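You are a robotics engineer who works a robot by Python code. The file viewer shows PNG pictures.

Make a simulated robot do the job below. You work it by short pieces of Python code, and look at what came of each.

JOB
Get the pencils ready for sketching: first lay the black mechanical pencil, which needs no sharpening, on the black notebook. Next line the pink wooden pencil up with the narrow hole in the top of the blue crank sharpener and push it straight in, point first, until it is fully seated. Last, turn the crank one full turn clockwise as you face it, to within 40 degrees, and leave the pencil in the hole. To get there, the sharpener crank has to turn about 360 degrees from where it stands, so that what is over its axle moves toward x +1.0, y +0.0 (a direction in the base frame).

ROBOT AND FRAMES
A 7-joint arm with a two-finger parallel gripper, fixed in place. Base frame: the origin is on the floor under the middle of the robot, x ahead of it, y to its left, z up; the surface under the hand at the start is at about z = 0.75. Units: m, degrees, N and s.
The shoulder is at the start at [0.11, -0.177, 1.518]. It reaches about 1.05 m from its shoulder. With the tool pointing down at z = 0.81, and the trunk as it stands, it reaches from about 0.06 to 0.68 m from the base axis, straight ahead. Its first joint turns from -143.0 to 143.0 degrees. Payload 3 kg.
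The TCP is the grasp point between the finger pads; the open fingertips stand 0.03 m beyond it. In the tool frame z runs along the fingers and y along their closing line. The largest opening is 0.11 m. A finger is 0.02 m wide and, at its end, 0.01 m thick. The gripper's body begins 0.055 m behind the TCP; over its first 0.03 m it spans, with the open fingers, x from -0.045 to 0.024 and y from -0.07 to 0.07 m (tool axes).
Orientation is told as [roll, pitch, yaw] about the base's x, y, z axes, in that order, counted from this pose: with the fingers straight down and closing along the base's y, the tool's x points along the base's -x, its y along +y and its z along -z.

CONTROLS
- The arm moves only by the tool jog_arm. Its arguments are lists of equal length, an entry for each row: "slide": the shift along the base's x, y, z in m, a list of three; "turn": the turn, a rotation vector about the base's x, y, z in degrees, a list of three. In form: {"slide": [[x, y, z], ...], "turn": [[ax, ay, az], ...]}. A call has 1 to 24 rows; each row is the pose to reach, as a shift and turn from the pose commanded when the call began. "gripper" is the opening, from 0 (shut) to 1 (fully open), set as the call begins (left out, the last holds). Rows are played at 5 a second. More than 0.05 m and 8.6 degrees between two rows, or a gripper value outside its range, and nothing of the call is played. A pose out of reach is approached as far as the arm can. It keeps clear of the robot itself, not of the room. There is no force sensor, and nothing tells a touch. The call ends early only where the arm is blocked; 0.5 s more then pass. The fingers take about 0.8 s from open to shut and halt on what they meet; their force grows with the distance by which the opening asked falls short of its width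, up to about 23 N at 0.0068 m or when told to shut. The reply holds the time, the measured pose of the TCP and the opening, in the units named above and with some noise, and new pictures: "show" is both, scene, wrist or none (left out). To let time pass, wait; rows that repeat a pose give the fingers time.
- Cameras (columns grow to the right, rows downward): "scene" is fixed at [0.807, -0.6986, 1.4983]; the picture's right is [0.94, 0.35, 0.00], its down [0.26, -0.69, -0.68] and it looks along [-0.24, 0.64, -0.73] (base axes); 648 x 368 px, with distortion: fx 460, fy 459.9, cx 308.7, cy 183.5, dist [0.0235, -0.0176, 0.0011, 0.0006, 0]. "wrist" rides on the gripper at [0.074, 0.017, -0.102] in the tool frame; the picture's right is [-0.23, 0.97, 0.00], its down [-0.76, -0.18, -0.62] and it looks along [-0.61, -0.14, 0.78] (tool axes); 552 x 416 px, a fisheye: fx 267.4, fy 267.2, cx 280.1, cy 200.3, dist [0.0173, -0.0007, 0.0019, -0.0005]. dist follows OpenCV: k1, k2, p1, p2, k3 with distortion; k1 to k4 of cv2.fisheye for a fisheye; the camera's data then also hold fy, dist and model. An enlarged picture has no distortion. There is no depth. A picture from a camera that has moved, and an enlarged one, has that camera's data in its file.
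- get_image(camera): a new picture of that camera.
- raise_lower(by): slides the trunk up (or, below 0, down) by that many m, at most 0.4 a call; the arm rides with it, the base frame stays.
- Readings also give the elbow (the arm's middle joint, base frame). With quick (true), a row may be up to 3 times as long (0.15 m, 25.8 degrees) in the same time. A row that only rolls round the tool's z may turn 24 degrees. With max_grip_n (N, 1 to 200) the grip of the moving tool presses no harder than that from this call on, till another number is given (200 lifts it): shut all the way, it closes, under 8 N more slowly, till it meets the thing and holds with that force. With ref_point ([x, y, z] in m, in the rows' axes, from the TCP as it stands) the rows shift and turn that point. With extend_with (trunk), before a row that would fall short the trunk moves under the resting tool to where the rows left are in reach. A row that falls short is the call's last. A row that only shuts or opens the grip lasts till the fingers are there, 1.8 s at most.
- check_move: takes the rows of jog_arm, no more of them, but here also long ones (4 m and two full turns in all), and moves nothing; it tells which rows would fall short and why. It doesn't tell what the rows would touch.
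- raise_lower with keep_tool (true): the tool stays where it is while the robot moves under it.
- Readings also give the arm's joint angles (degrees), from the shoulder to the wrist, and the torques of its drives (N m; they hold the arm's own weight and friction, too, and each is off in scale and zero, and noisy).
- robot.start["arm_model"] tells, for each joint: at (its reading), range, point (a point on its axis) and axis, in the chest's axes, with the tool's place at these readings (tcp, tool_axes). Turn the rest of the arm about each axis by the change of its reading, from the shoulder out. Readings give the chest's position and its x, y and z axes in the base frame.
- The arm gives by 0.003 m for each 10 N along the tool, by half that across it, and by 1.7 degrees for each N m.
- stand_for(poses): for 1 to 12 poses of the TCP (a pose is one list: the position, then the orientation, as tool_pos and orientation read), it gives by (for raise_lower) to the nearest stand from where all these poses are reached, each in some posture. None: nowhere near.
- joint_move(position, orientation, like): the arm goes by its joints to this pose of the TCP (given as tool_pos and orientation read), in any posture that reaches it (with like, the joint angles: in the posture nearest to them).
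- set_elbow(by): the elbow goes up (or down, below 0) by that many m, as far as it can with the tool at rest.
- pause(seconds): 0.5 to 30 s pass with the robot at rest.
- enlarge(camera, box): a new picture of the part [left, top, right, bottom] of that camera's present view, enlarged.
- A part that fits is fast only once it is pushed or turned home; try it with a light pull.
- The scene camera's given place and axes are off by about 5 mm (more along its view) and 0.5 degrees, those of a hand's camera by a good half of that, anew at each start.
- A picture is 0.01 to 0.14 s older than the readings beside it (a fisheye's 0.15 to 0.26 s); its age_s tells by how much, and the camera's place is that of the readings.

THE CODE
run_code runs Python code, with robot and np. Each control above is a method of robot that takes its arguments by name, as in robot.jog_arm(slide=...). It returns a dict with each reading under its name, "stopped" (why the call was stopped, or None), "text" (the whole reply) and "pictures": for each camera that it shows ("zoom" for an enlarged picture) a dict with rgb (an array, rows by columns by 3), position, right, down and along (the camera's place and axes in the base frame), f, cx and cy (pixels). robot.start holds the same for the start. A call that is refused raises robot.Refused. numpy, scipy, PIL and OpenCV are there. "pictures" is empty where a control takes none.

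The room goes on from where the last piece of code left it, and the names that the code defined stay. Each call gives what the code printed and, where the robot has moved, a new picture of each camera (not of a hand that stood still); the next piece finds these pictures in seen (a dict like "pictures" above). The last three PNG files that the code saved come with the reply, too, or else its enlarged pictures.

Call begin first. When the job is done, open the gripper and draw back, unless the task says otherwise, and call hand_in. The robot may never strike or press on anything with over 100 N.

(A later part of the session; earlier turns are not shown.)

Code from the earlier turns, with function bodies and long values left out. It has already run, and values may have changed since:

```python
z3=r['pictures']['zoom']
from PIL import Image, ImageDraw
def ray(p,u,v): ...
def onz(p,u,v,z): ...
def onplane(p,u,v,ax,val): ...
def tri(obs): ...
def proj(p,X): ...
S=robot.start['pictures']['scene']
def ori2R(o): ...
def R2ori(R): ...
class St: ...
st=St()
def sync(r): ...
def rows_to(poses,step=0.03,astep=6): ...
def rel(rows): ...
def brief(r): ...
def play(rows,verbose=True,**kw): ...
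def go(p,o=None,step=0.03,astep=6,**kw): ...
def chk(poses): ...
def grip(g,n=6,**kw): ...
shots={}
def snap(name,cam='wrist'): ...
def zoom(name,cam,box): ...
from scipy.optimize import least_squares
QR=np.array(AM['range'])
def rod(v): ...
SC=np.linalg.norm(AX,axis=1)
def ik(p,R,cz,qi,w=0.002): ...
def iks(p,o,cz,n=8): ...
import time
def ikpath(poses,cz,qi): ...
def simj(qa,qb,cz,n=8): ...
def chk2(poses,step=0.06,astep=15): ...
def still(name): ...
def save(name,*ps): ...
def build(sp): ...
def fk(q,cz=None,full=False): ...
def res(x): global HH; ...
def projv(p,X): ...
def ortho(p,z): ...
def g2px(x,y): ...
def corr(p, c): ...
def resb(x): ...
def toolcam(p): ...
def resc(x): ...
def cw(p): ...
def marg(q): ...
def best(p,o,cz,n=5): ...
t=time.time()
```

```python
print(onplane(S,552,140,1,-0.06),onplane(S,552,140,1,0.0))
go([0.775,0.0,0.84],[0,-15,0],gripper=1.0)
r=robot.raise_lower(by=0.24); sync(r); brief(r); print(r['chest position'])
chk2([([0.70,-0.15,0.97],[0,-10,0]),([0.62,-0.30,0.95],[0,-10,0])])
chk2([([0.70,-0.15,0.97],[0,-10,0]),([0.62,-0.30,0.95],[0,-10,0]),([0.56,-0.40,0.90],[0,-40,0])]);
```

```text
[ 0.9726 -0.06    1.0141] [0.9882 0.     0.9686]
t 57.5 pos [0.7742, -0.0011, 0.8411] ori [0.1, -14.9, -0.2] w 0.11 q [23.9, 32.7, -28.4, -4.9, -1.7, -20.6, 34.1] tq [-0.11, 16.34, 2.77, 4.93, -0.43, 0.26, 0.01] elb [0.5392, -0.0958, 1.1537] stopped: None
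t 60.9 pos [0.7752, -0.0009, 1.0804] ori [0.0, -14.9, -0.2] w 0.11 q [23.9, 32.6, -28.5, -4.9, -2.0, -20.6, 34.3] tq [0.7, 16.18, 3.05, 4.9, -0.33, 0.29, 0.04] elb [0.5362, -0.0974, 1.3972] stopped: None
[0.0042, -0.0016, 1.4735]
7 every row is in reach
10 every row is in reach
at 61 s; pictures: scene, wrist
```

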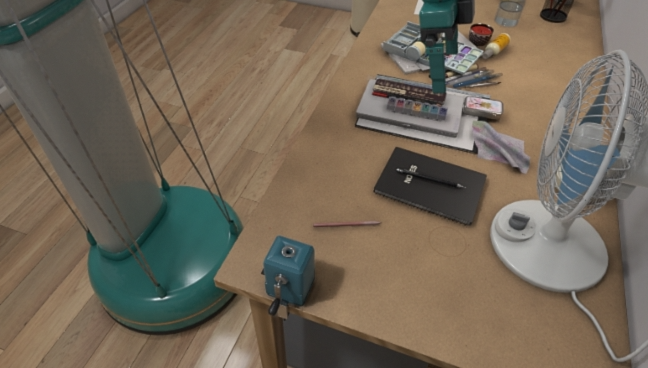

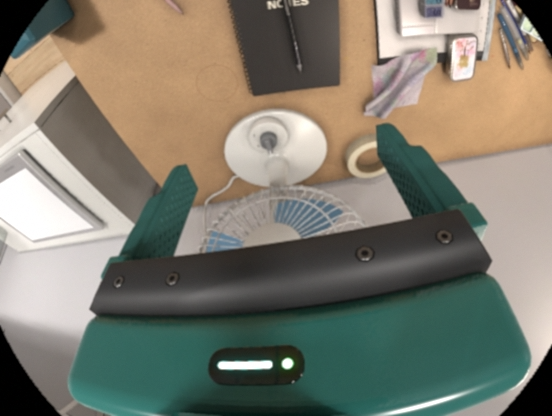

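```python
go([0.70,-0.15,0.97],[0,-10,0]); still('w20')
go([0.66,-0.32,0.95],[0,0,0]); p=still('w21')
uv=projv(cw(p),[0.62,-0.33,0.84]); print(uv)
zoom('z21','wrist',[uv[0]-85,max(0,uv[1]-85),uv[0]+85,uv[1]+85]);
save('a',shots['w20'],shots['w21'],)
save('b',shots['z21'])
```

```text
t 62.9 pos [0.7013, -0.1489, 0.9701] ori [0.2, -10.3, -0.1] w 0.11 q [43.5, 33.6, -35.5, -11.6, 8.8, -12.7, 21.6] tq [0.42, 12.05, 4.42, 2.89, -0.34, 0.18, 0.02] elb [0.5157, -0.1922, 1.3596] stopped: None
t 65.1 pos [0.6598, -0.3195, 0.9494] ori [0.5, 0.1, -0.1] w 0.11 q [53.8, 31.7, -28.9, -10.9, 6.0, -16.4, 0.0] tq [0.35, 14.22, 2.25, 3.64, -0.18, 0.02, 0.06] elb [0.5095, -0.3172, 1.3437] stopped: None
[256.9814  66.526 ]
at 66 s; pictures: scene, wrist, a.png, b.png
```

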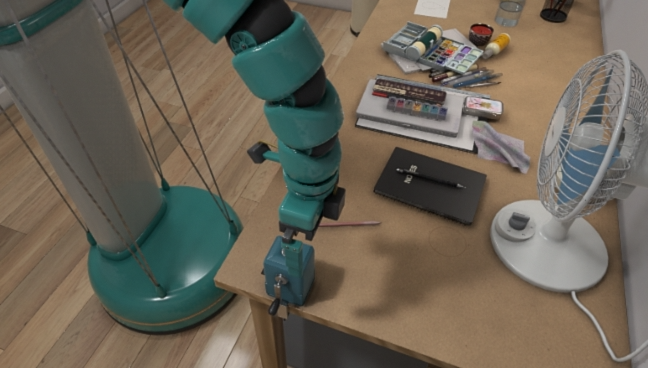

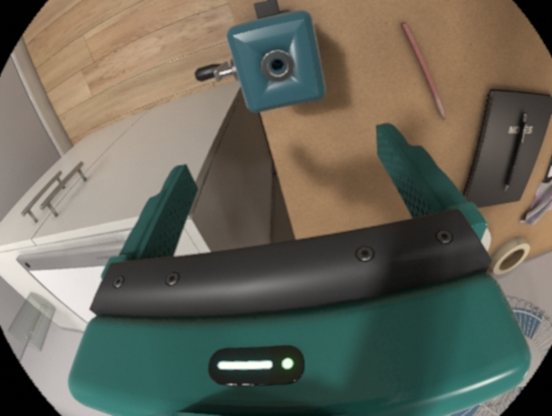

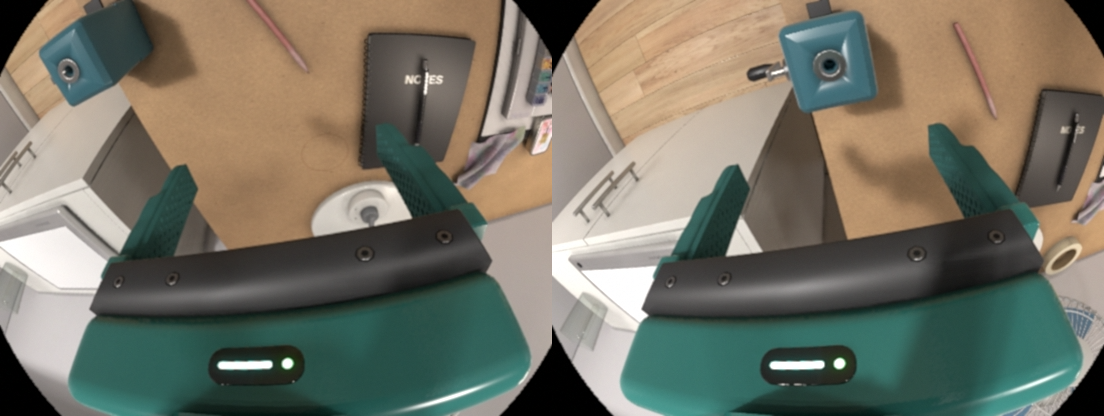

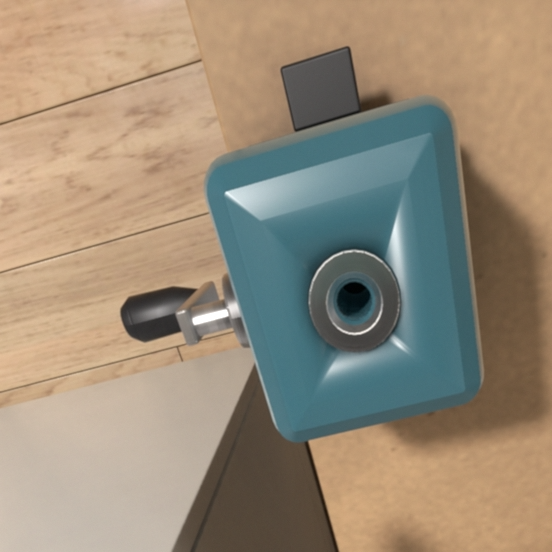

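```python
def zoomat(name,X,half,cam='wrist',p=None):
    if cam=='wrist': uv=projv(cw(p),X); W_,H_=552,416
    else: uv=projv(cs(S),X); W_,H_=648,368
    hy=half if cam=='wrist' else half*0.57
    u=np.clip(uv[0],half,W_-half); v=np.clip(uv[1],hy,H_-hy)
    return zoom(name,cam,[u-half,v-hy,u+half,v+hy])
def cs(p): return corr(p,SCc)
SCc=np.zeros(6)
zoomat('z21h',[0.62,-0.306,0.868],30,p=shots['w21'])
print(tri([(cw(shots['w20']),83,179),(cw(shots['w0']),107,131)]), tri([(cw(shots['w20']),135,109),(cw(shots['w0']),157,91)]))
go([0.57,-0.37,0.93],[0,-25,0]); p=still('w22')
zoomat('z22',[0.62,-0.34,0.83],75,p=p)
go([0.53,-0.38,0.86],[0,-50,0]); p=still('w23')
zoomat('z23',[0.62,-0.34,0.81],90,p=p)
save('a',shots['z21h']); save('b',shots['z22'],shots['z23'])
```

```text
(array([ 0.7769, -0.4832,  0.7856]), [0.0001, 0.0001]) (array([ 0.7532, -0.4055,  0.6553]), [0.0052, 0.0052])
t 70.3 pos [0.5709, -0.3687, 0.9292] ori [0.0, -25.2, 0.1] w 0.11 q [47.9, 1.5, -28.4, 26.8, -36.9, -30.4, -59.9] tq [0.1, 10.84, -5.49, 3.91, 0.74, 0.24, 0.04] elb [0.353, -0.185, 1.1405] stopped: None
t 72.3 pos [0.5304, -0.378, 0.8593] ori [0.3, -50.3, -0.3] w 0.11 q [71.9, -5.0, -23.2, 24.9, 6.0, -25.4, -89.2] tq [-0.02, 6.01, -6.77, 3.71, 1.48, 0.1, 0.07] elb [0.2792, -0.1787, 1.0646] stopped: None
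at 73 s; pictures: scene, wrist, a.png, b.png
```

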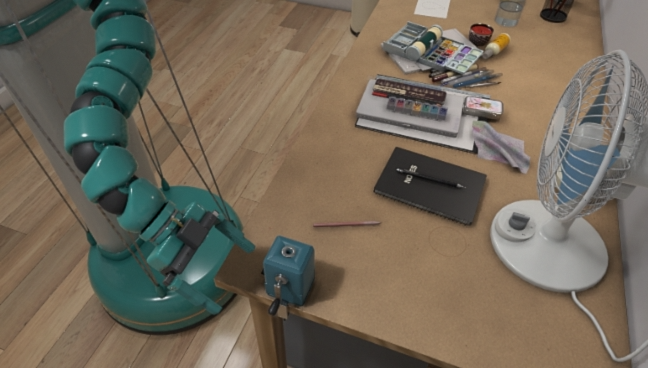

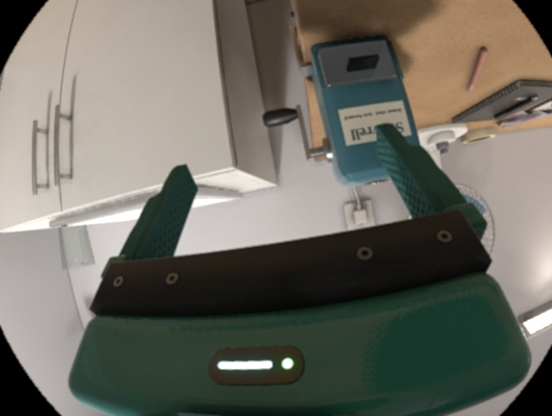

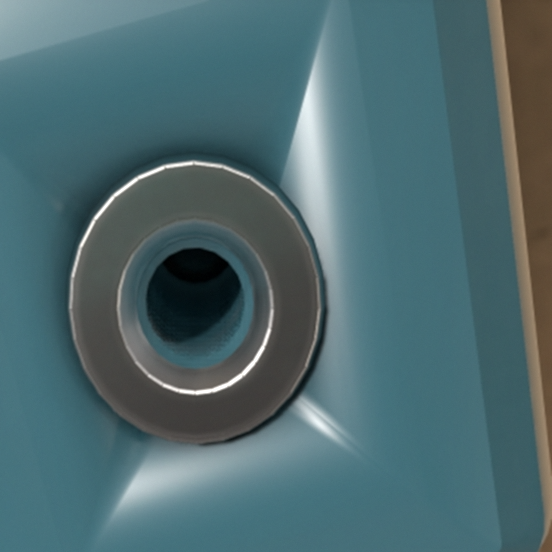

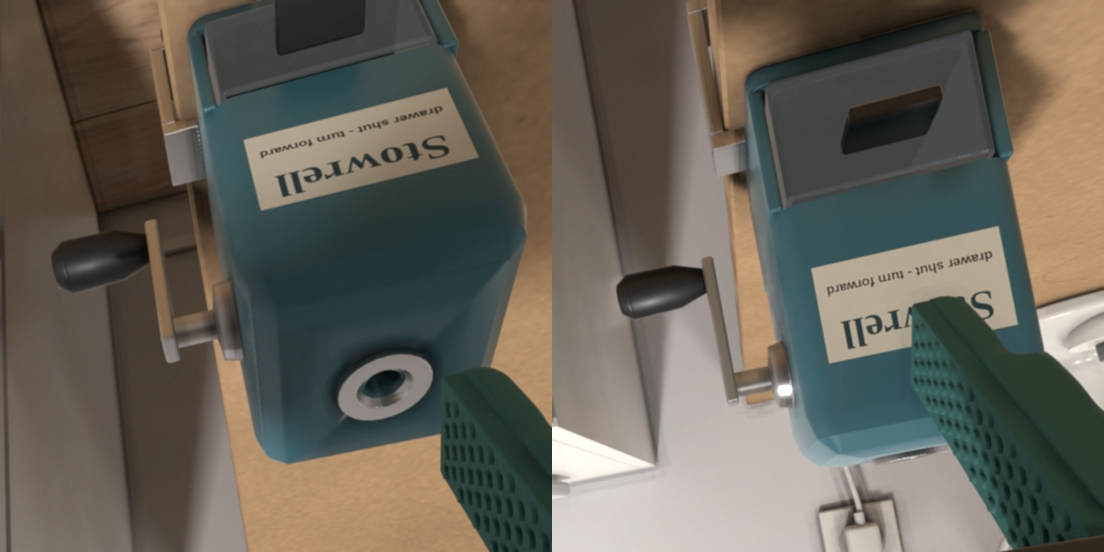

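```python
a21,a21h,a22,a23=[cw(shots[n]) for n in ('z21','z21h','z22','z23')]
print('hole',tri([(a21h,195,303),(a22,385,387),(cw(z3),241,271)]), tri([(a21h,195,303),(a22,385,387)]))
H=tri([(a21h,195,303),(a22,385,387),(cw(z3),241,271)])[0]
for uv in [(69,305),(321,300),(118,305),(273,305),(146,305),(246,303),(139,305),(253,303)]: print(uv,onz(a21h,*uv,H[2])-H)
print('knob end',tri([(a21,124,319),(a22,55,268),(a23,619-552,298)]))
print('knob root',tri([(a22,148,249),(a23,705-552,281)]))
print('axle out',tri([(a21,190,325),(a22,172,336),(a23,734-552,386)]))
print('axle in',tri([(a21,229,314),(a22,216,324),(a23,772-552,379)]))
print('knob dia', onplane(a23,640-552,273,0,0.62), onplane(a23,648-552,315,0,0.62))
print('cab', tri([(cw(shots['w20']),83,179),(cw(shots['w23']),237,168)]),tri([(cw(shots['w0']),107,131),(cw(shots['w23']),237,168)]))
save('a',shots['w22'],shots['w23'])
```

```text
hole (array([ 0.6198, -0.3126,  0.8608]), [0.0008, 0.0004, 0.0009]) (array([ 0.6196, -0.313 ,  0.8617]), [0.0004, 0.0004])
(69, 305) [-0.0024 -0.0121  0.    ]
(321, 300) [0.0025 0.0105 0.    ]
(118, 305) [-0.0013 -0.0077  0.    ]
(273, 305) [0.0019 0.0061 0.    ]
(146, 305) [-0.0008 -0.0053  0.    ]
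(246, 303) [0.0011 0.0037 0.    ]
(139, 305) [-0.0009 -0.0059  0.    ]
(253, 303) [0.0013 0.0043 0.    ]
knob end (array([ 0.6185, -0.3946,  0.7912]), [0.0013, 0.0008, 0.0008])
knob root (array([ 0.6207, -0.3654,  0.7908]), [0.0001, 0.0001])
axle out (array([ 0.6204, -0.3631,  0.8274]), [0.0016, 0.0007, 0.0011])
axle in (array([ 0.62  , -0.3507,  0.8275]), [0.0014, 0.0006, 0.0009])
knob dia [ 0.62   -0.3858  0.7834] [ 0.62   -0.3857  0.7978]
cab (array([ 0.7692, -0.4666,  0.7974]), [0.001, 0.001]) (array([ 0.7745, -0.4696,  0.7973]), [0.0027, 0.0027])
at 73 s; pictures: a.png
```

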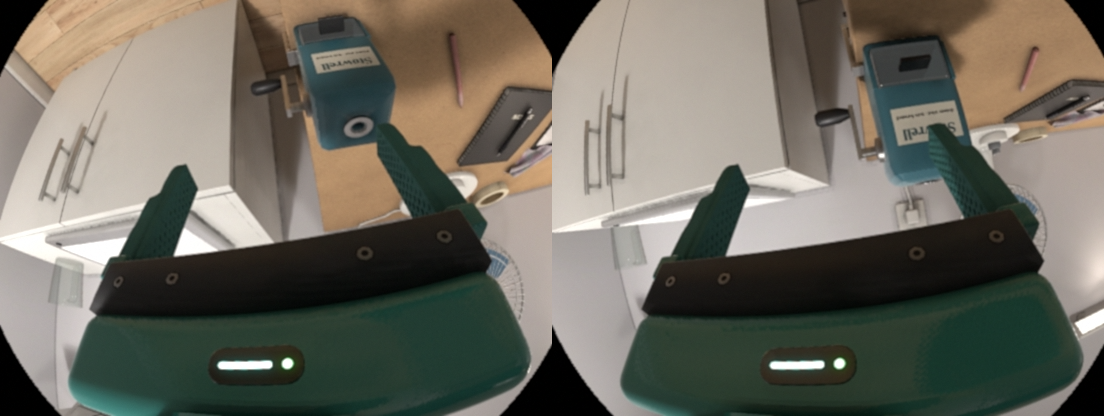

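```python
print(st.last['chest position'])
for yaw in [0,20,40]:
    print(yaw,best([0.594,-0.313,0.98],[0,-78,yaw],1.47,3),'|',best([0.594,-0.313,0.90],[0,-78,yaw],1.47,3))
print(best([0.64,-0.16,0.783],[0,12,-156],1.47,4))
chk2([([0.53,-0.38,0.94],[0,-50,0]),([0.60,-0.25,0.96],[0,-20,-30]),([0.64,-0.17,0.90],[0,0,-90]),([0.64,-0.16,0.86],[0,12,-156]),([0.64,-0.16,0.783],[0,12,-156])]);
```

```text
[0.0014, -0.0022, 1.4745]
0 [  34   -4   -4   27 -123   13  113] m=40 | [-7 -4 18 20 41  3 -3] m=35
20 [ 32   0   9  24  91 -17 -77] m=52 | [ 27   1   8  18 -77  17  80] m=55
40 [ 33   4  10  19  98 -26 -89] m=38 | [ 16   5  15  11 -65  25  69] m=41
[ 30   8 -18  12 -26 -24 146] m=26
17 every row is in reach
at 73 s; pictures: scene, wrist
```

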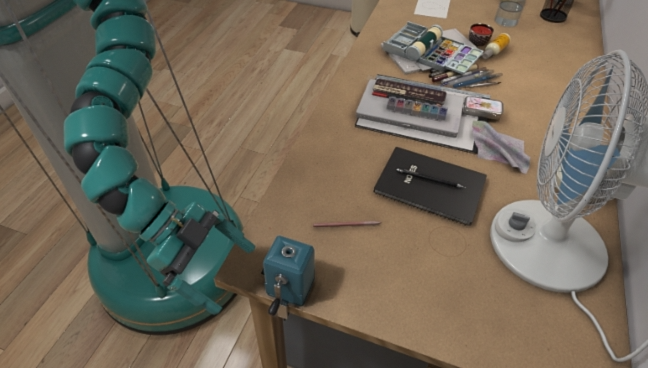

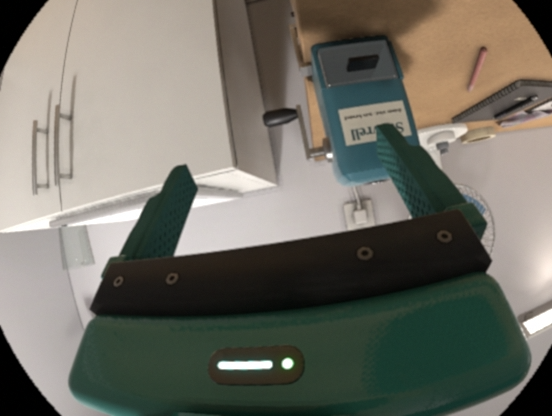

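```python
def path(poses,step=0.03,astep=6,**kw):
    return play(rows_to([(np.array(p,float),(np.array(o) if np.ndim(o)==2 else ori2R(o))) for p,o in poses],step,astep),**kw)
r=path([([0.53,-0.38,0.94],[0,-50,0]),([0.60,-0.25,0.96],[0,-20,-30])],gripper=0.33)
if np.linalg.norm(np.array(r['tool_pos'])-[0.6,-0.25,0.96])<0.005:
    r=path([([0.64,-0.17,0.90],[0,0,-90])]); still('w24')
    r=path([([0.64,-0.16,0.84],[0,12,-156])]); p=still('w25')
    zoomat('z25',[0.675,-0.145,0.753],85,p=p)
```

```text
t 75.4 pos [0.6015, -0.2494, 0.96] ori [-0.3, -20.2, -30.1] w 0.0506 q [20.2, 3.4, -28.5, 26.9, -59.3, -29.7, -5.4] tq [0.54, 12.8, -4.45, 3.7, -0.07, 0.6, 0.07] elb [0.3495, -0.0805, 1.1565] stopped: None
t 78.3 pos [0.6408, -0.1703, 0.8998] ori [-0.1, -0.2, -90.1] w 0.0365 q [36.1, 8.9, -28.2, 14.6, -48.9, -32.4, 80.0] tq [0.28, 13.81, -9.75, 2.67, -0.13, 0.07, 0.04] elb [0.4262, -0.1307, 1.1628] stopped: None
t 81.7 pos [0.6416, -0.1593, 0.8407] ori [0.1, 11.9, -156.3] w 0.0365 q [37.4, 5.7, -26.0, 15.3, -41.5, -26.4, 140.3] tq [0.55, 13.61, -10.19, 2.2, 0.16, 0.26, 0.03] elb [0.388, -0.125, 1.1204] stopped: None
at 82 s; pictures: scene, wrist, 137_zoom.png
```

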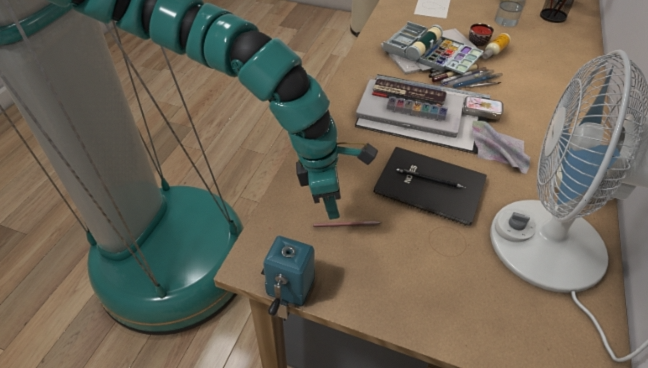

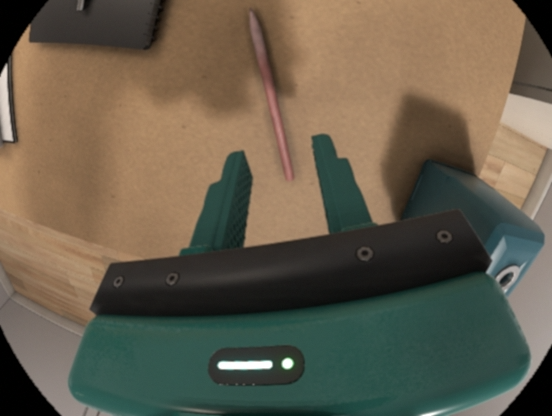

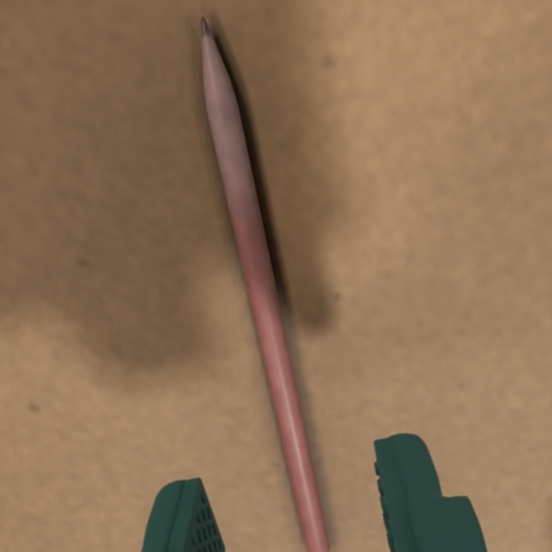

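```python
a=cw(shots['z25']); b=cw(shots['z3pink'])
print('tip',tri([(a,203,17),(b,473,520)]),onz(a,203,17,0.7535))
print('rear',onz(a,318,550,0.7535), onz(cw(shots['w25']),290.5,179,0.7535), onz(b,101,100,0.7535))
print('dia',np.linalg.norm(onz(a,251,300,0.7535)-onz(a,279,294,0.7535)))
tip=onz(a,203,17,0.7535); rr=onz(a,318,550,0.7535); d=(tip-rr)/np.linalg.norm(tip-rr); print(d,np.degrees(np.arctan2(d[1],d[0])))
G=tip-d*0.106; print(G)
yawp=np.degrees(np.arctan2(d[1],d[0]))-180
Rg=ori2R([0,12,yawp]); off=Rg@np.array([-0.003,0,0.028]); print(off)
Pg=np.array([G[0]-off[0],G[1]-off[1],0.7830]); print(Pg)
go(Pg+[0,0,0.012],Rg,step=0.015); p=still('w26'); print(p['tool_pos'],p['orientation'])
zoom('z26','wrist',[190,20,370,200]); zoom('s26','scene',[295,185,395,245]);
```

```text
tip (array([ 0.7368, -0.1146,  0.7529]), [0.0002, 0.0002]) [ 0.7369 -0.1146  0.7535]
rear [ 0.611  -0.1688  0.7535] [ 0.6105 -0.1694  0.7535] [ 0.6095 -0.1697  0.7535]
dia 0.00785941530799792
[0.9184 0.3957 0.    ] 23.30858133207664
[ 0.6396 -0.1565  0.7535]
[ 0.0027  0.0011 -0.028 ]
[ 0.6369 -0.1576  0.783 ]
t 83.3 pos [0.6385, -0.1559, 0.7952] ori [0.0, 11.9, -156.6] w 0.0365 q [40.8, 6.6, -23.9, 11.5, -38.6, -22.9, 145.6] tq [0.11, 11.23, -9.72, 4.2, 0.02, 0.32, 0.07] elb [0.3882, -0.1449, 1.103] stopped: None
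[0.6385, -0.156, 0.7954] [0.0, 11.9, -156.6]
at 84 s; pictures: scene, wrist, 142_zoom.png, 143_zoom.png
```

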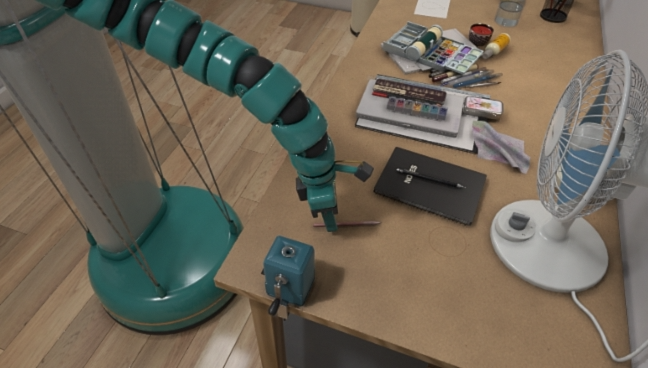

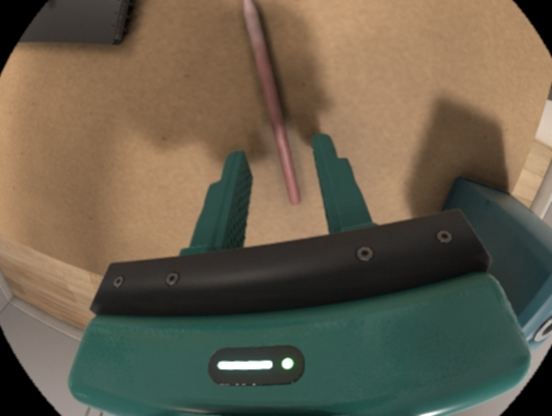

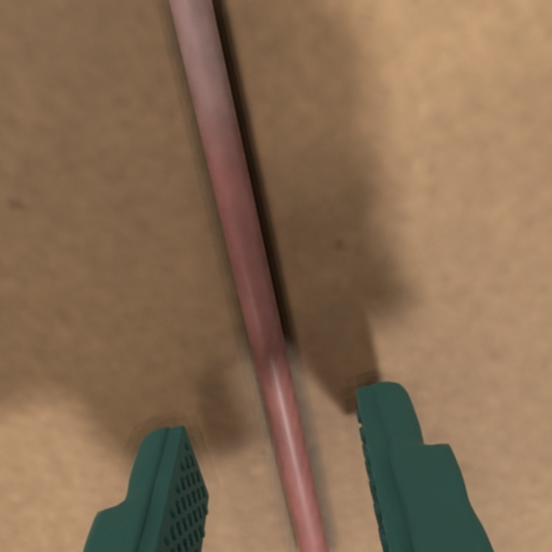

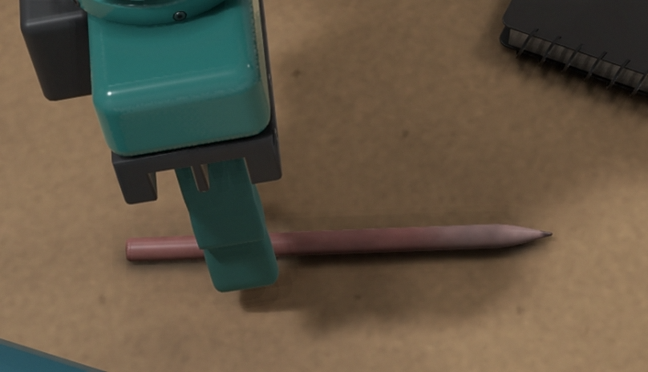

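```python
G=tip-d*0.085
Rg=ori2R([0,15,yawp]); off=Rg@np.array([-0.003,0,0.028])
Pg=np.array([G[0]-off[0],G[1]-off[1],0.7830]); print(Pg)
go(Pg+[0,0,0.008],Rg,step=0.015)
e=np.array(st.last['tool_pos'])-st.pos; print(e)
go(Pg-[e[0],e[1],0]+[0,0,0.002],Rg,step=0.004)
go(Pg-[e[0],e[1],0],Rg,step=0.004)
p=still('w27'); print(p['tool_pos'],p['orientation'])
zoom('z27','wrist',[190,0,380,190]); zoom('s27','scene',[295,185,395,245]);
```

```text
[ 0.6549 -0.1499  0.783 ]
t 84.7 pos [0.6557, -0.148, 0.7914] ori [0.1, 14.6, -156.6] w 0.0365 q [41.6, 7.9, -23.4, 9.5, -36.1, -20.9, 148.8] tq [0.12, 11.94, -9.88, 3.74, 0.18, 0.19, 0.06] elb [0.3971, -0.1567, 1.1042] stopped: None
[0.0008 0.0019 0.0004]
t 85.4 pos [0.6561, -0.1504, 0.7855] ori [0.1, 14.8, -156.6] w 0.0365 q [41.8, 8.2, -23.0, 8.9, -35.3, -20.4, 149.4] tq [0.83, 10.29, -10.24, 3.72, 0.13, 0.2, -0.03] elb [0.3987, -0.1624, 1.1014] stopped: None
t 86.1 pos [0.656, -0.1492, 0.7831] ori [0.1, 14.8, -156.6] w 0.0365 q [41.8, 8.3, -22.9, 8.7, -35.1, -20.2, 149.6] tq [0.1, 12.87, -10.35, 3.47, -0.01, 0.41, 0.01] elb [0.398, -0.1622, 1.1023] stopped: None
[0.6559, -0.149, 0.783] [0.1, 14.8, -156.6]
at 87 s; pictures: scene, wrist, 150_zoom.png, 151_zoom.png
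```

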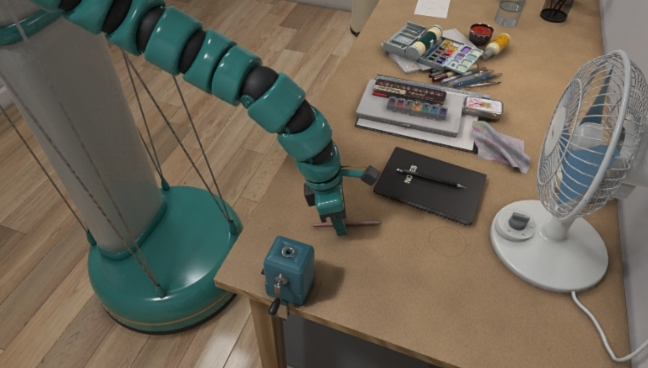

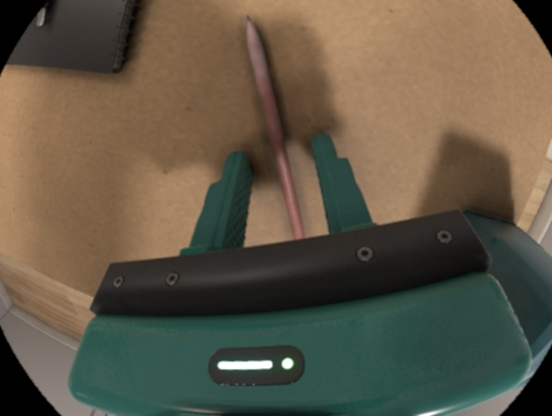

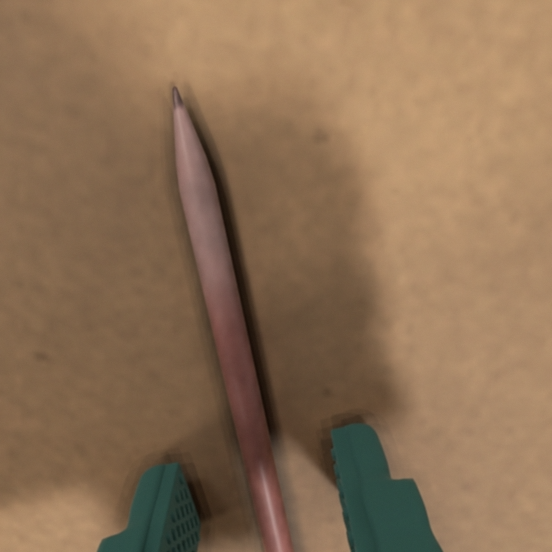

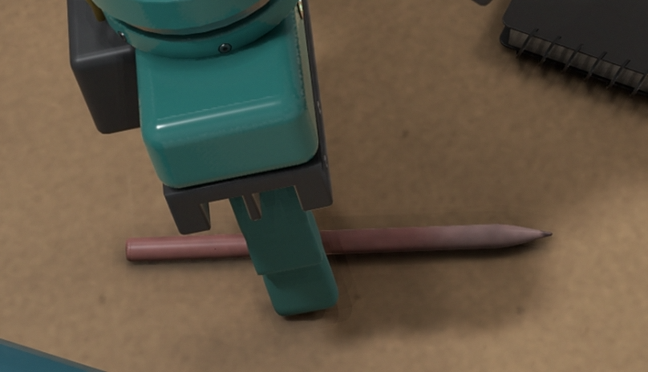

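```python
go(st.pos+[0,0,-0.0008])
r=grip(0,n=6,max_grip_n=12)
r=grip(0,n=3,max_grip_n=22)
pg=still('w28'); print(pg['tool_pos'],pg['orientation']); zoom('z28','wrist',[190,0,380,190])
go(st.pos+[0,0,0.02],step=0.005)
go(st.pos+[0,0,0.05],step=0.02)
p=still('w29'); zoom('z29','wrist',[190,0,380,190]); zoom('s29','scene',[295,155,415,225]);
```

```text
t 86.9 pos [0.656, -0.1503, 0.7827] ori [0.2, 14.8, -156.6] w 0.0365 q [41.8, 8.4, -22.8, 8.5, -35.0, -20.1, 150.0] tq [0.69, 10.41, -10.06, 3.44, 0.2, 0.19, 0.03] elb [0.3997, -0.1622, 1.1014] stopped: None
t 89.9 pos [0.6555, -0.1504, 0.7824] ori [-0.3, 14.6, -156.7] w 0.0061 q [41.9, 8.5, -22.8, 8.4, -34.5, -20.1, 150.0] tq [0.13, 11.29, -10.15, 3.84, 0.09, 0.32, 0.0] elb [0.4014, -0.1634, 1.1013] stopped: None
t 90.6 pos [0.6555, -0.1504, 0.7824] ori [-0.3, 14.6, -156.7] w 0.0061 q [41.9, 8.5, -22.8, 8.4, -34.5, -20.1, 150.0] tq [0.62, 11.78, -9.76, 3.98, 0.17, 0.26, 0.07] elb [0.4014, -0.1634, 1.1013] stopped: None
[0.6555, -0.1504, 0.7824] [-0.3, 14.6, -156.7]
t 92.5 pos [0.6547, -0.15, 0.8017] ori [-0.4, 14.6, -156.7] w 0.0061 q [41.0, 7.3, -23.9, 10.8, -36.2, -22.1, 146.5] tq [0.18, 11.71, -9.88, 4.16, 0.13, 0.27, 0.11] elb [0.3976, -0.152, 1.1086] stopped: None
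t 93.7 pos [0.6532, -0.151, 0.852] ori [0.1, 14.9, -156.5] w 0.0061 q [40.6, 5.2, -28.3, 14.9, -44.3, -25.4, 139.7] tq [0.27, 11.33, -10.33, 3.57, 0.34, 0.37, 0.06] elb [0.3897, -0.1219, 1.1266] stopped: None
at 94 s; pictures: scene, wrist, 158_zoom.png, 163_zoom.png, 164_zoom.png
```

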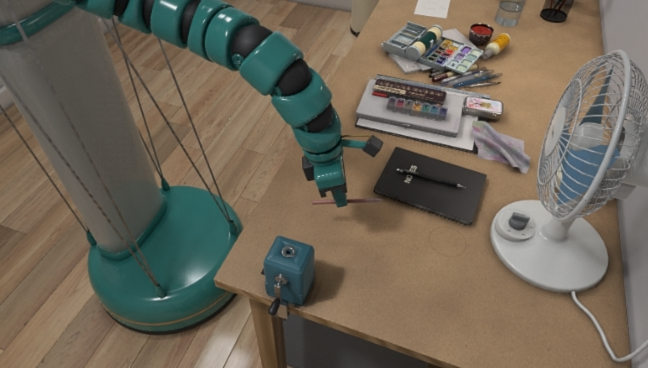

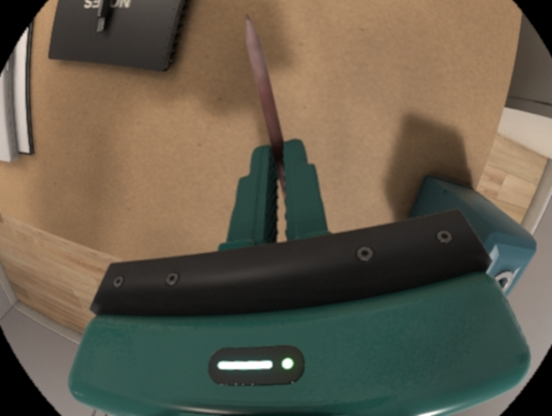

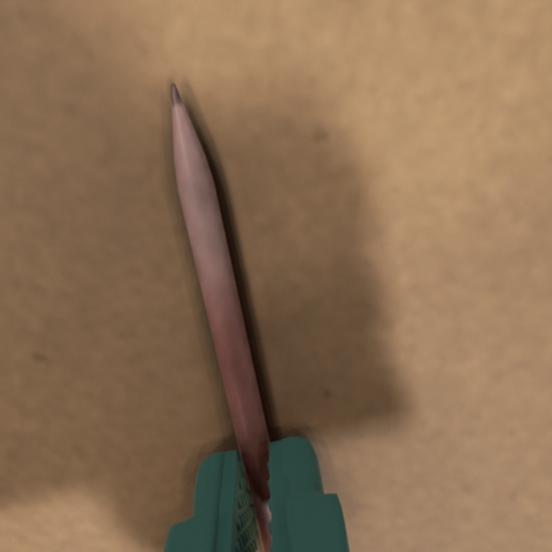

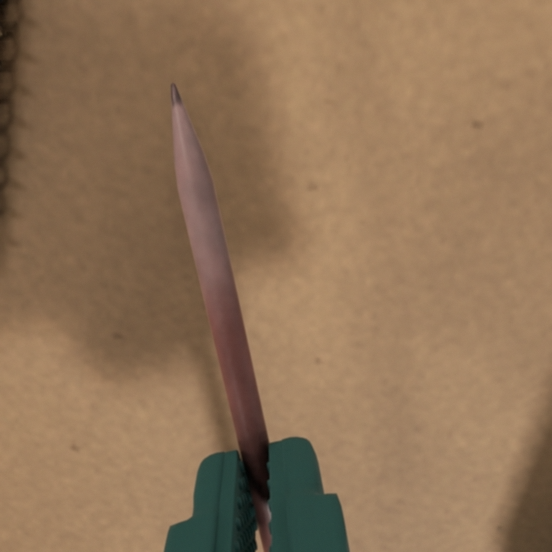

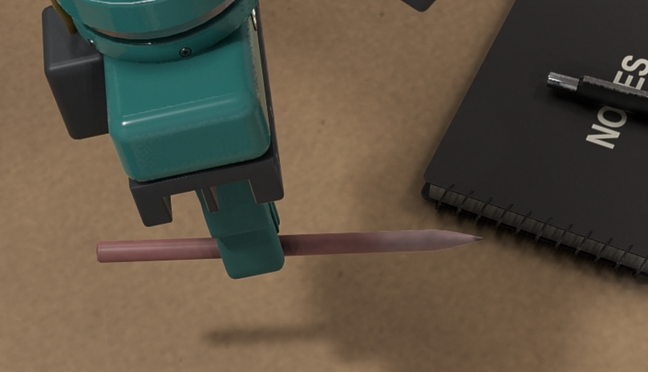

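```python
a=cw(shots['z28']); Rm=ori2R(pg['orientation']); Tm=np.array(pg['tool_pos'])
t1=Rm.T@(onz(a,172,83,0.7535)-Tm); t2=Rm.T@(onz(a,251,430,0.7535)-Tm); dt=(t1-t2)/np.linalg.norm(t1-t2)
print(t1,t2,dt,np.degrees(np.arctan2(dt[2],dt[0])))
TIP=t1.copy(); DT=dt.copy()
def Rins(yaw):
    R=ori2R([0,-75,yaw]); v=R@DT; ax=np.cross(v,[0,0,-1.]); return rod(ax)@R
Ri=Rins(10); print(R2ori(Ri),Ri@DT,Ri@TIP)
H=np.array([0.6198,-0.3130,0.8615])
Pi=H+[0,0,0.03]-Ri@TIP; print(Pi)
route=[([0.63,-0.15,0.92],[0,0,-110]),([0.59,-0.18,0.97],[0,-25,-50]),([0.57,-0.24,1.0],[0,-55,-5]),(Pi+[0,0,0.02],Ri),(Pi,Ri)]
chk2(route+[(Pi-[0,0,0.1],Ri)],astep=14);
```

```text
[ 0.0791 -0.      0.0505] [0.0119 0.0001 0.033 ] [ 0.9677 -0.0018  0.2521] 14.600720404040102
[  0.414  -75.3989   9.5997] [-0. -0. -1.] [ 0.0284  0.0052 -0.0892]
[ 0.5914 -0.3182  0.9807]
18 every row is in reach
at 94 s; pictures: scene, wrist
```

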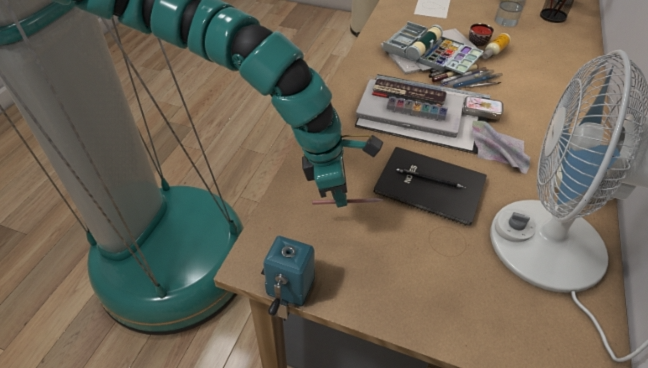

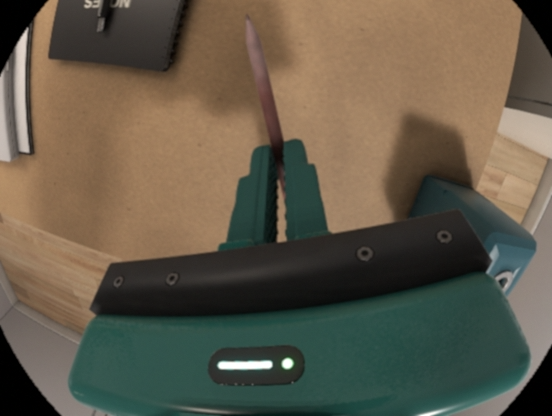

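```python
r=path(route[:2])
if np.linalg.norm(np.array(r['tool_pos'])-route[1][0])<0.005:
    r=path(route[2:4])
p=still('w30'); print(p['tool_pos'],p['orientation'])
zoom('z30','wrist',[190,0,380,190]); zoom('s30','scene',[200,160,380,270]);
```

```text
t 98.7 pos [0.592, -0.1801, 0.9704] ori [0.0, -24.9, -50.1] w 0.0061 q [6.5, 3.6, -28.7, 26.2, -73.2, -28.9, 28.9] tq [0.56, 12.66, -4.09, 4.46, -0.61, 0.46, 0.03] elb [0.3233, -0.0205, 1.1617] stopped: None
t 101.9 pos [0.5933, -0.3172, 1.0004] ori [0.0, -75.7, 10.1] w 0.0061 q [42.2, -2.7, -3.2, 27.5, 59.3, -20.0, -67.3] tq [0.15, 8.41, -1.73, 3.96, 1.59, 0.39, -0.02] elb [0.1954, -0.227, 1.0268] stopped: None
[0.5934, -0.3171, 1.0008] [-0.1, -75.7, 10.3]
at 102 s; pictures: scene, wrist, 172_zoom.png, 173_zoom.png
```

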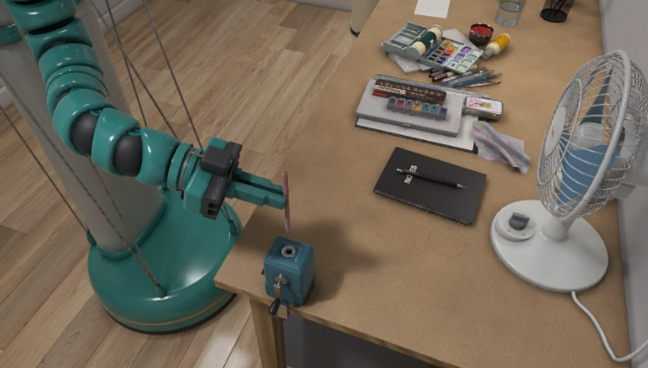

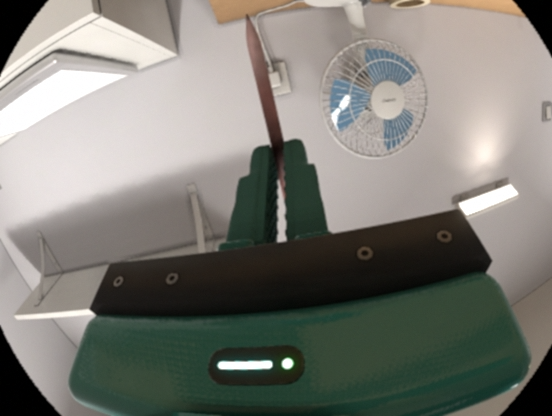

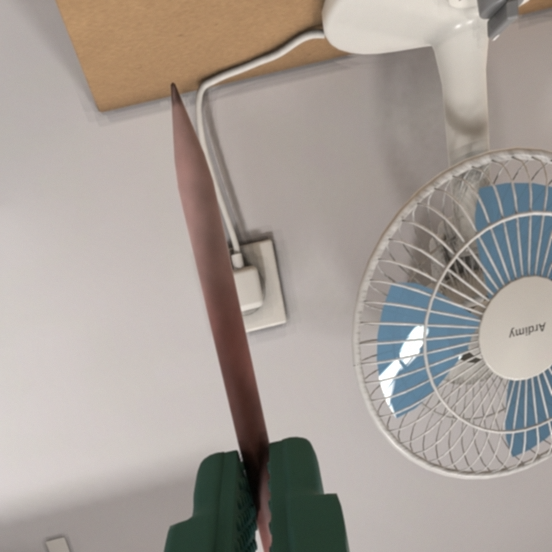

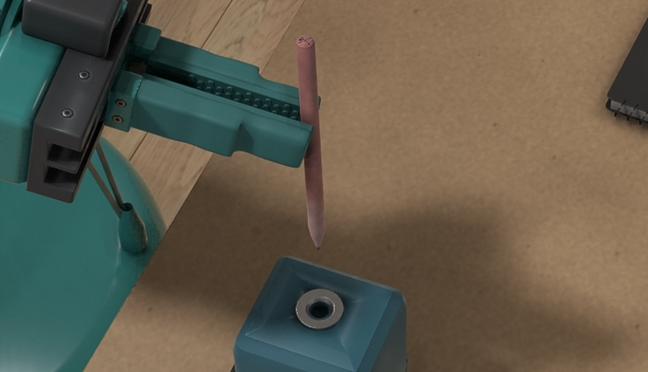

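```python
def tipnow(r=None):
    r=r or st.last; R=ori2R(r['orientation']); return np.array(r['tool_pos'])+R@TIP, R@DT
print(tipnow())
Pi=H+[0,0,0.015]-Ri@TIP
go(Pi,Ri,step=0.01); still('w31'); t_,d_=tipnow(); print(t_-H,d_)
e=t_-H; e[2]=0
go(st.pos-e+[0,0,-0.011],Ri,step=0.005); p=still('w32'); t_,d_=tipnow(); print(t_-H,d_)
zoom('z32','wrist',[215,0,285,70]); z=zoom('s32','scene',[245,215,335,267]); zoom('s32b','scene',[200,170,380,272])
```

```text
(array([ 0.6223, -0.3119,  0.9117]), array([ 0.0056, -0.0013, -1.    ]))
t 103.5 pos [0.593, -0.3171, 0.9657] ori [0.0, -75.7, 10.0] w 0.0061 q [42.4, -2.4, -2.8, 25.4, 64.1, -18.8, -74.7] tq [0.48, 9.51, -1.33, 6.22, 1.51, 0.28, 0.1] elb [0.1914, -0.2251, 1.0184] stopped: None
[0.0021 0.0008 0.0153] [ 0.0056 -0.0013 -1.    ]
t 104.9 pos [0.5903, -0.3169, 0.9567] ori [-0.2, -75.7, 10.3] w 0.0061 q [42.8, -2.3, -2.7, 24.8, 65.8, -18.5, -77.4] tq [0.66, 7.4, -1.49, 5.85, 1.54, 0.21, 0.07] elb [0.1911, -0.2252, 1.0163] stopped: None
[-0.0007  0.0012  0.0059] [ 0.0056 -0.0013 -1.    ]
at 105 s; pictures: scene, wrist, 181_zoom.png, 182_zoom.png, 183_zoom.png
```

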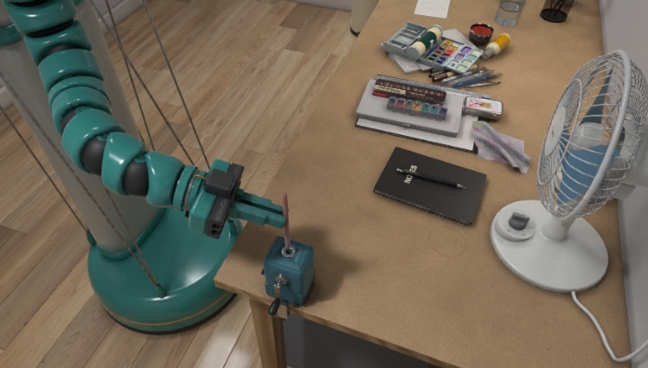

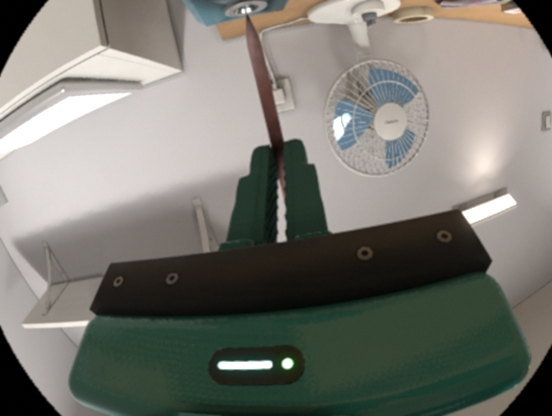

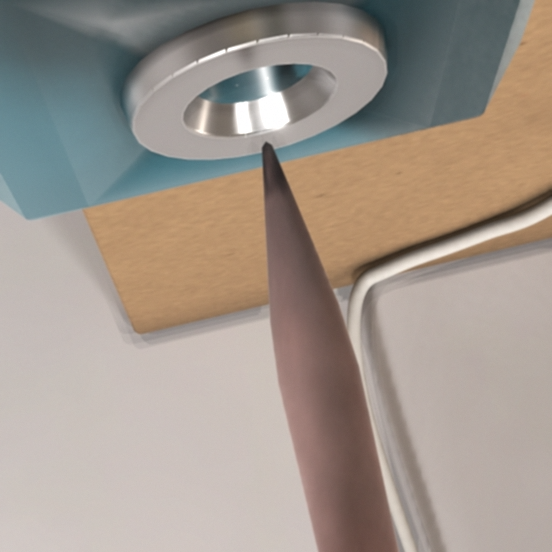

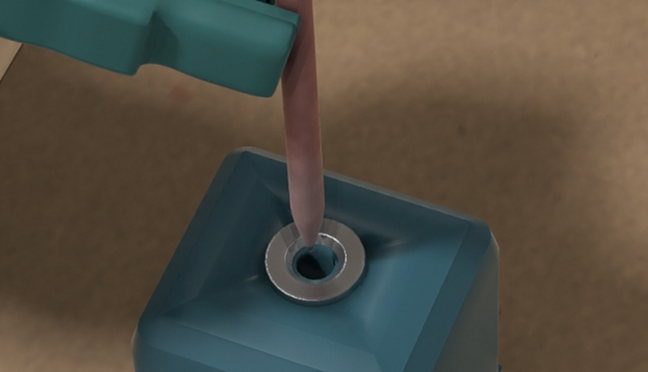

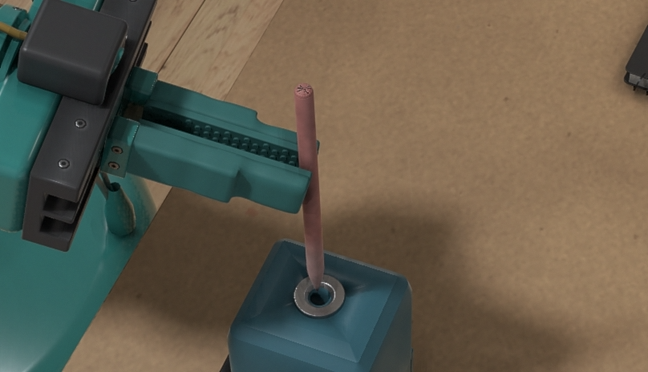

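```python
a=cw(shots['z32']); b=shots['s32']; c=shots['s32b']
h=tri([(a,259,99),(b,315.5,258.5)]); print(h)
print('hole from wrist on z', onz(a,259,99,H[2])-H, projv(a,H))
# shift scene camera so that hole matches
o,dd=ray(b,315.5,258.5); shift=(H-o)-dd*((H-o)@dd); print('scene shift',shift)
def sh(p): q=dict(p); q['position']=p['position']+shift; return q
t_,d_=tipnow()
print('pred tip',projv(sh(b),t_),projv(a,t_),'pred axis',projv(sh(b),t_-d_*0.02),projv(sh(b),t_-d_*0.06),'rear',projv(sh(c),t_-d_*0.138))
print('hole axis',projv(sh(b),H+[0,0,0.026]),projv(a,H+[0,0,0.026]),projv(a,t_-d_*0.02))
Image.fromarray(b['rgb'][190:310,250:380]).resize((780,720),Image.BICUBIC).save('a.png')
```

```text
(array([ 0.6238, -0.3086,  0.8634]), [0.004, 0.004])
hole from wrist on z [0.0034 0.001  0.    ] [247.0376  85.1186]
scene shift [-0.0044 -0.008  -0.0037]
pred tip [313.9754 238.809 ] [278.9073 161.4333] pred axis [310.6989 187.4021] [303.7409  78.2346] rear [305.9238  82.8863]
hole axis [311.8633 192.4657] [324.2339 423.6442] [336.9128 418.1006]
at 105 s; pictures: a.png
```

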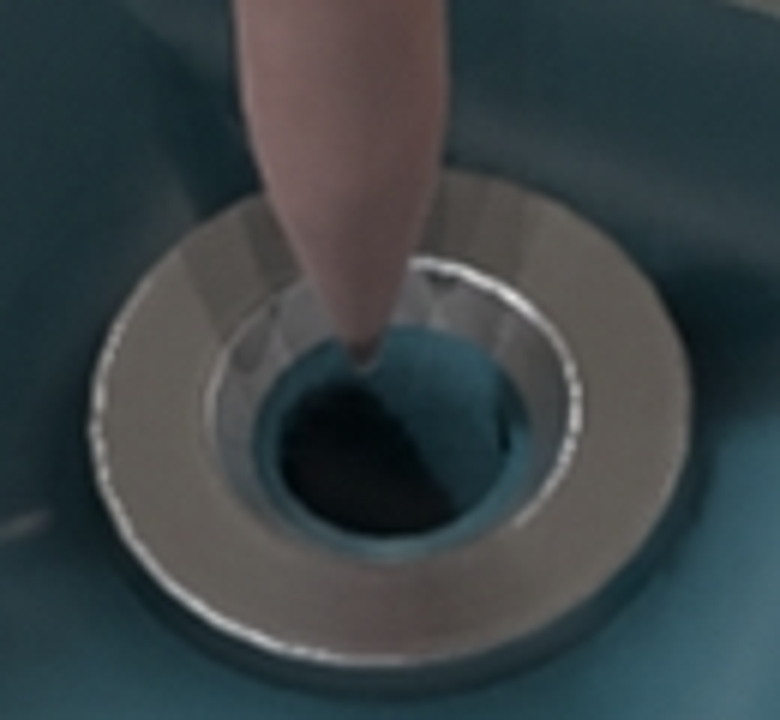

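```python
def reloff(obs,X):
    def f(x): return np.concatenate([((projv(p,X+x)-projv(p,X))-np.array(dv))/s_ for p,dv,s_ in obs])
    s=least_squares(f,np.zeros(3)); return s.x,s.fun
print(reloff([(a,(8,43),3),(sh(b),(-4.1,-6.5),1)],H))
# tilt: a point of the axis farther up, seen in the scene picture
for X in (0.138,):
    print('rear obs (304,89) vs vertical', projv(sh(c),H+[-0.0008,-0.0008,0.003+X]))
```

```text
(array([-0.0007, -0.0004,  0.0032]), array([-0.9101, -0.1949,  0.343 , -0.7709]))
rear obs (304,89) vs vertical [305.5919  92.1217]
at 105 s; pictures: none, as the robot has not moved
```

```python
def wrench_jac(r):
    q=np.array(r['joint angles']); cz=r['chest position'][2]; J=np.zeros((3,7))
    p,R=fk(q,cz); x0=p+R@np.array([0,0,0.028])
    for i in range(7):
        dq=np.zeros(7); dq[i]=0.05; p,R=fk(q+dq,cz); J[:,i]=(p+R@np.array([0,0,0.028])-x0)/np.radians(0.05)
    return J
print(wrench_jac(st.last))
base=st.pos+[0.0004,0.0002,0]; tip0=tipnow()[0]-np.array([-0.0007,-0.0004,0.0032])  # the hole in reading coordinates
print(tip0)
for dz in [0.006,0.012,0.018,0.024]:
    r=go(base-[0,0,dz],Ri,step=0.003,verbose=False)
    print(dz,tipnow()[0]-tip0,r['orientation'],r['joint torques'],r['stopped'])
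p=still('w33'); zoom('z33','wrist',[200,0,340,140]); zoom('s33','scene',[235,195,345,267]);
```

```text
[[-0.135   1.0097 -0.3632  0.3117  0.0485  0.1113  0.    ]
 [-0.5067 -0.9321 -0.3071 -0.5122  0.0643 -0.8126 -0.    ]
 [ 0.      1.4072 -0.4834  1.7565  0.2308  0.2032  0.    ]]
[ 0.6198 -0.3114  0.8642]
0.006 [ 0.0002 -0.0015 -0.0035] [-0.1, -75.7, 10.2] [0.01, 7.81, -1.78, 5.52, 1.59, 0.22, 0.08] None
0.012 [ 0.     -0.0002 -0.0096] [0.1, -75.6, 9.9] [-0.35, 9.14, -1.7, 6.41, 1.61, 0.3, 0.01] None
0.018 [-0.0007  0.0007 -0.016 ] [0.0, -75.6, 10.3] [0.17, 8.7, -2.14, 5.31, 1.58, 0.24, 0.03] None
0.024 [-0.0001 -0.0021 -0.0209] [-0.1, -75.7, 10.2] [0.16, 8.73, -1.06, 5.71, 1.42, 0.16, 0.02] None
at 110 s; pictures: scene, wrist, 191_zoom.png, 192_zoom.png
```

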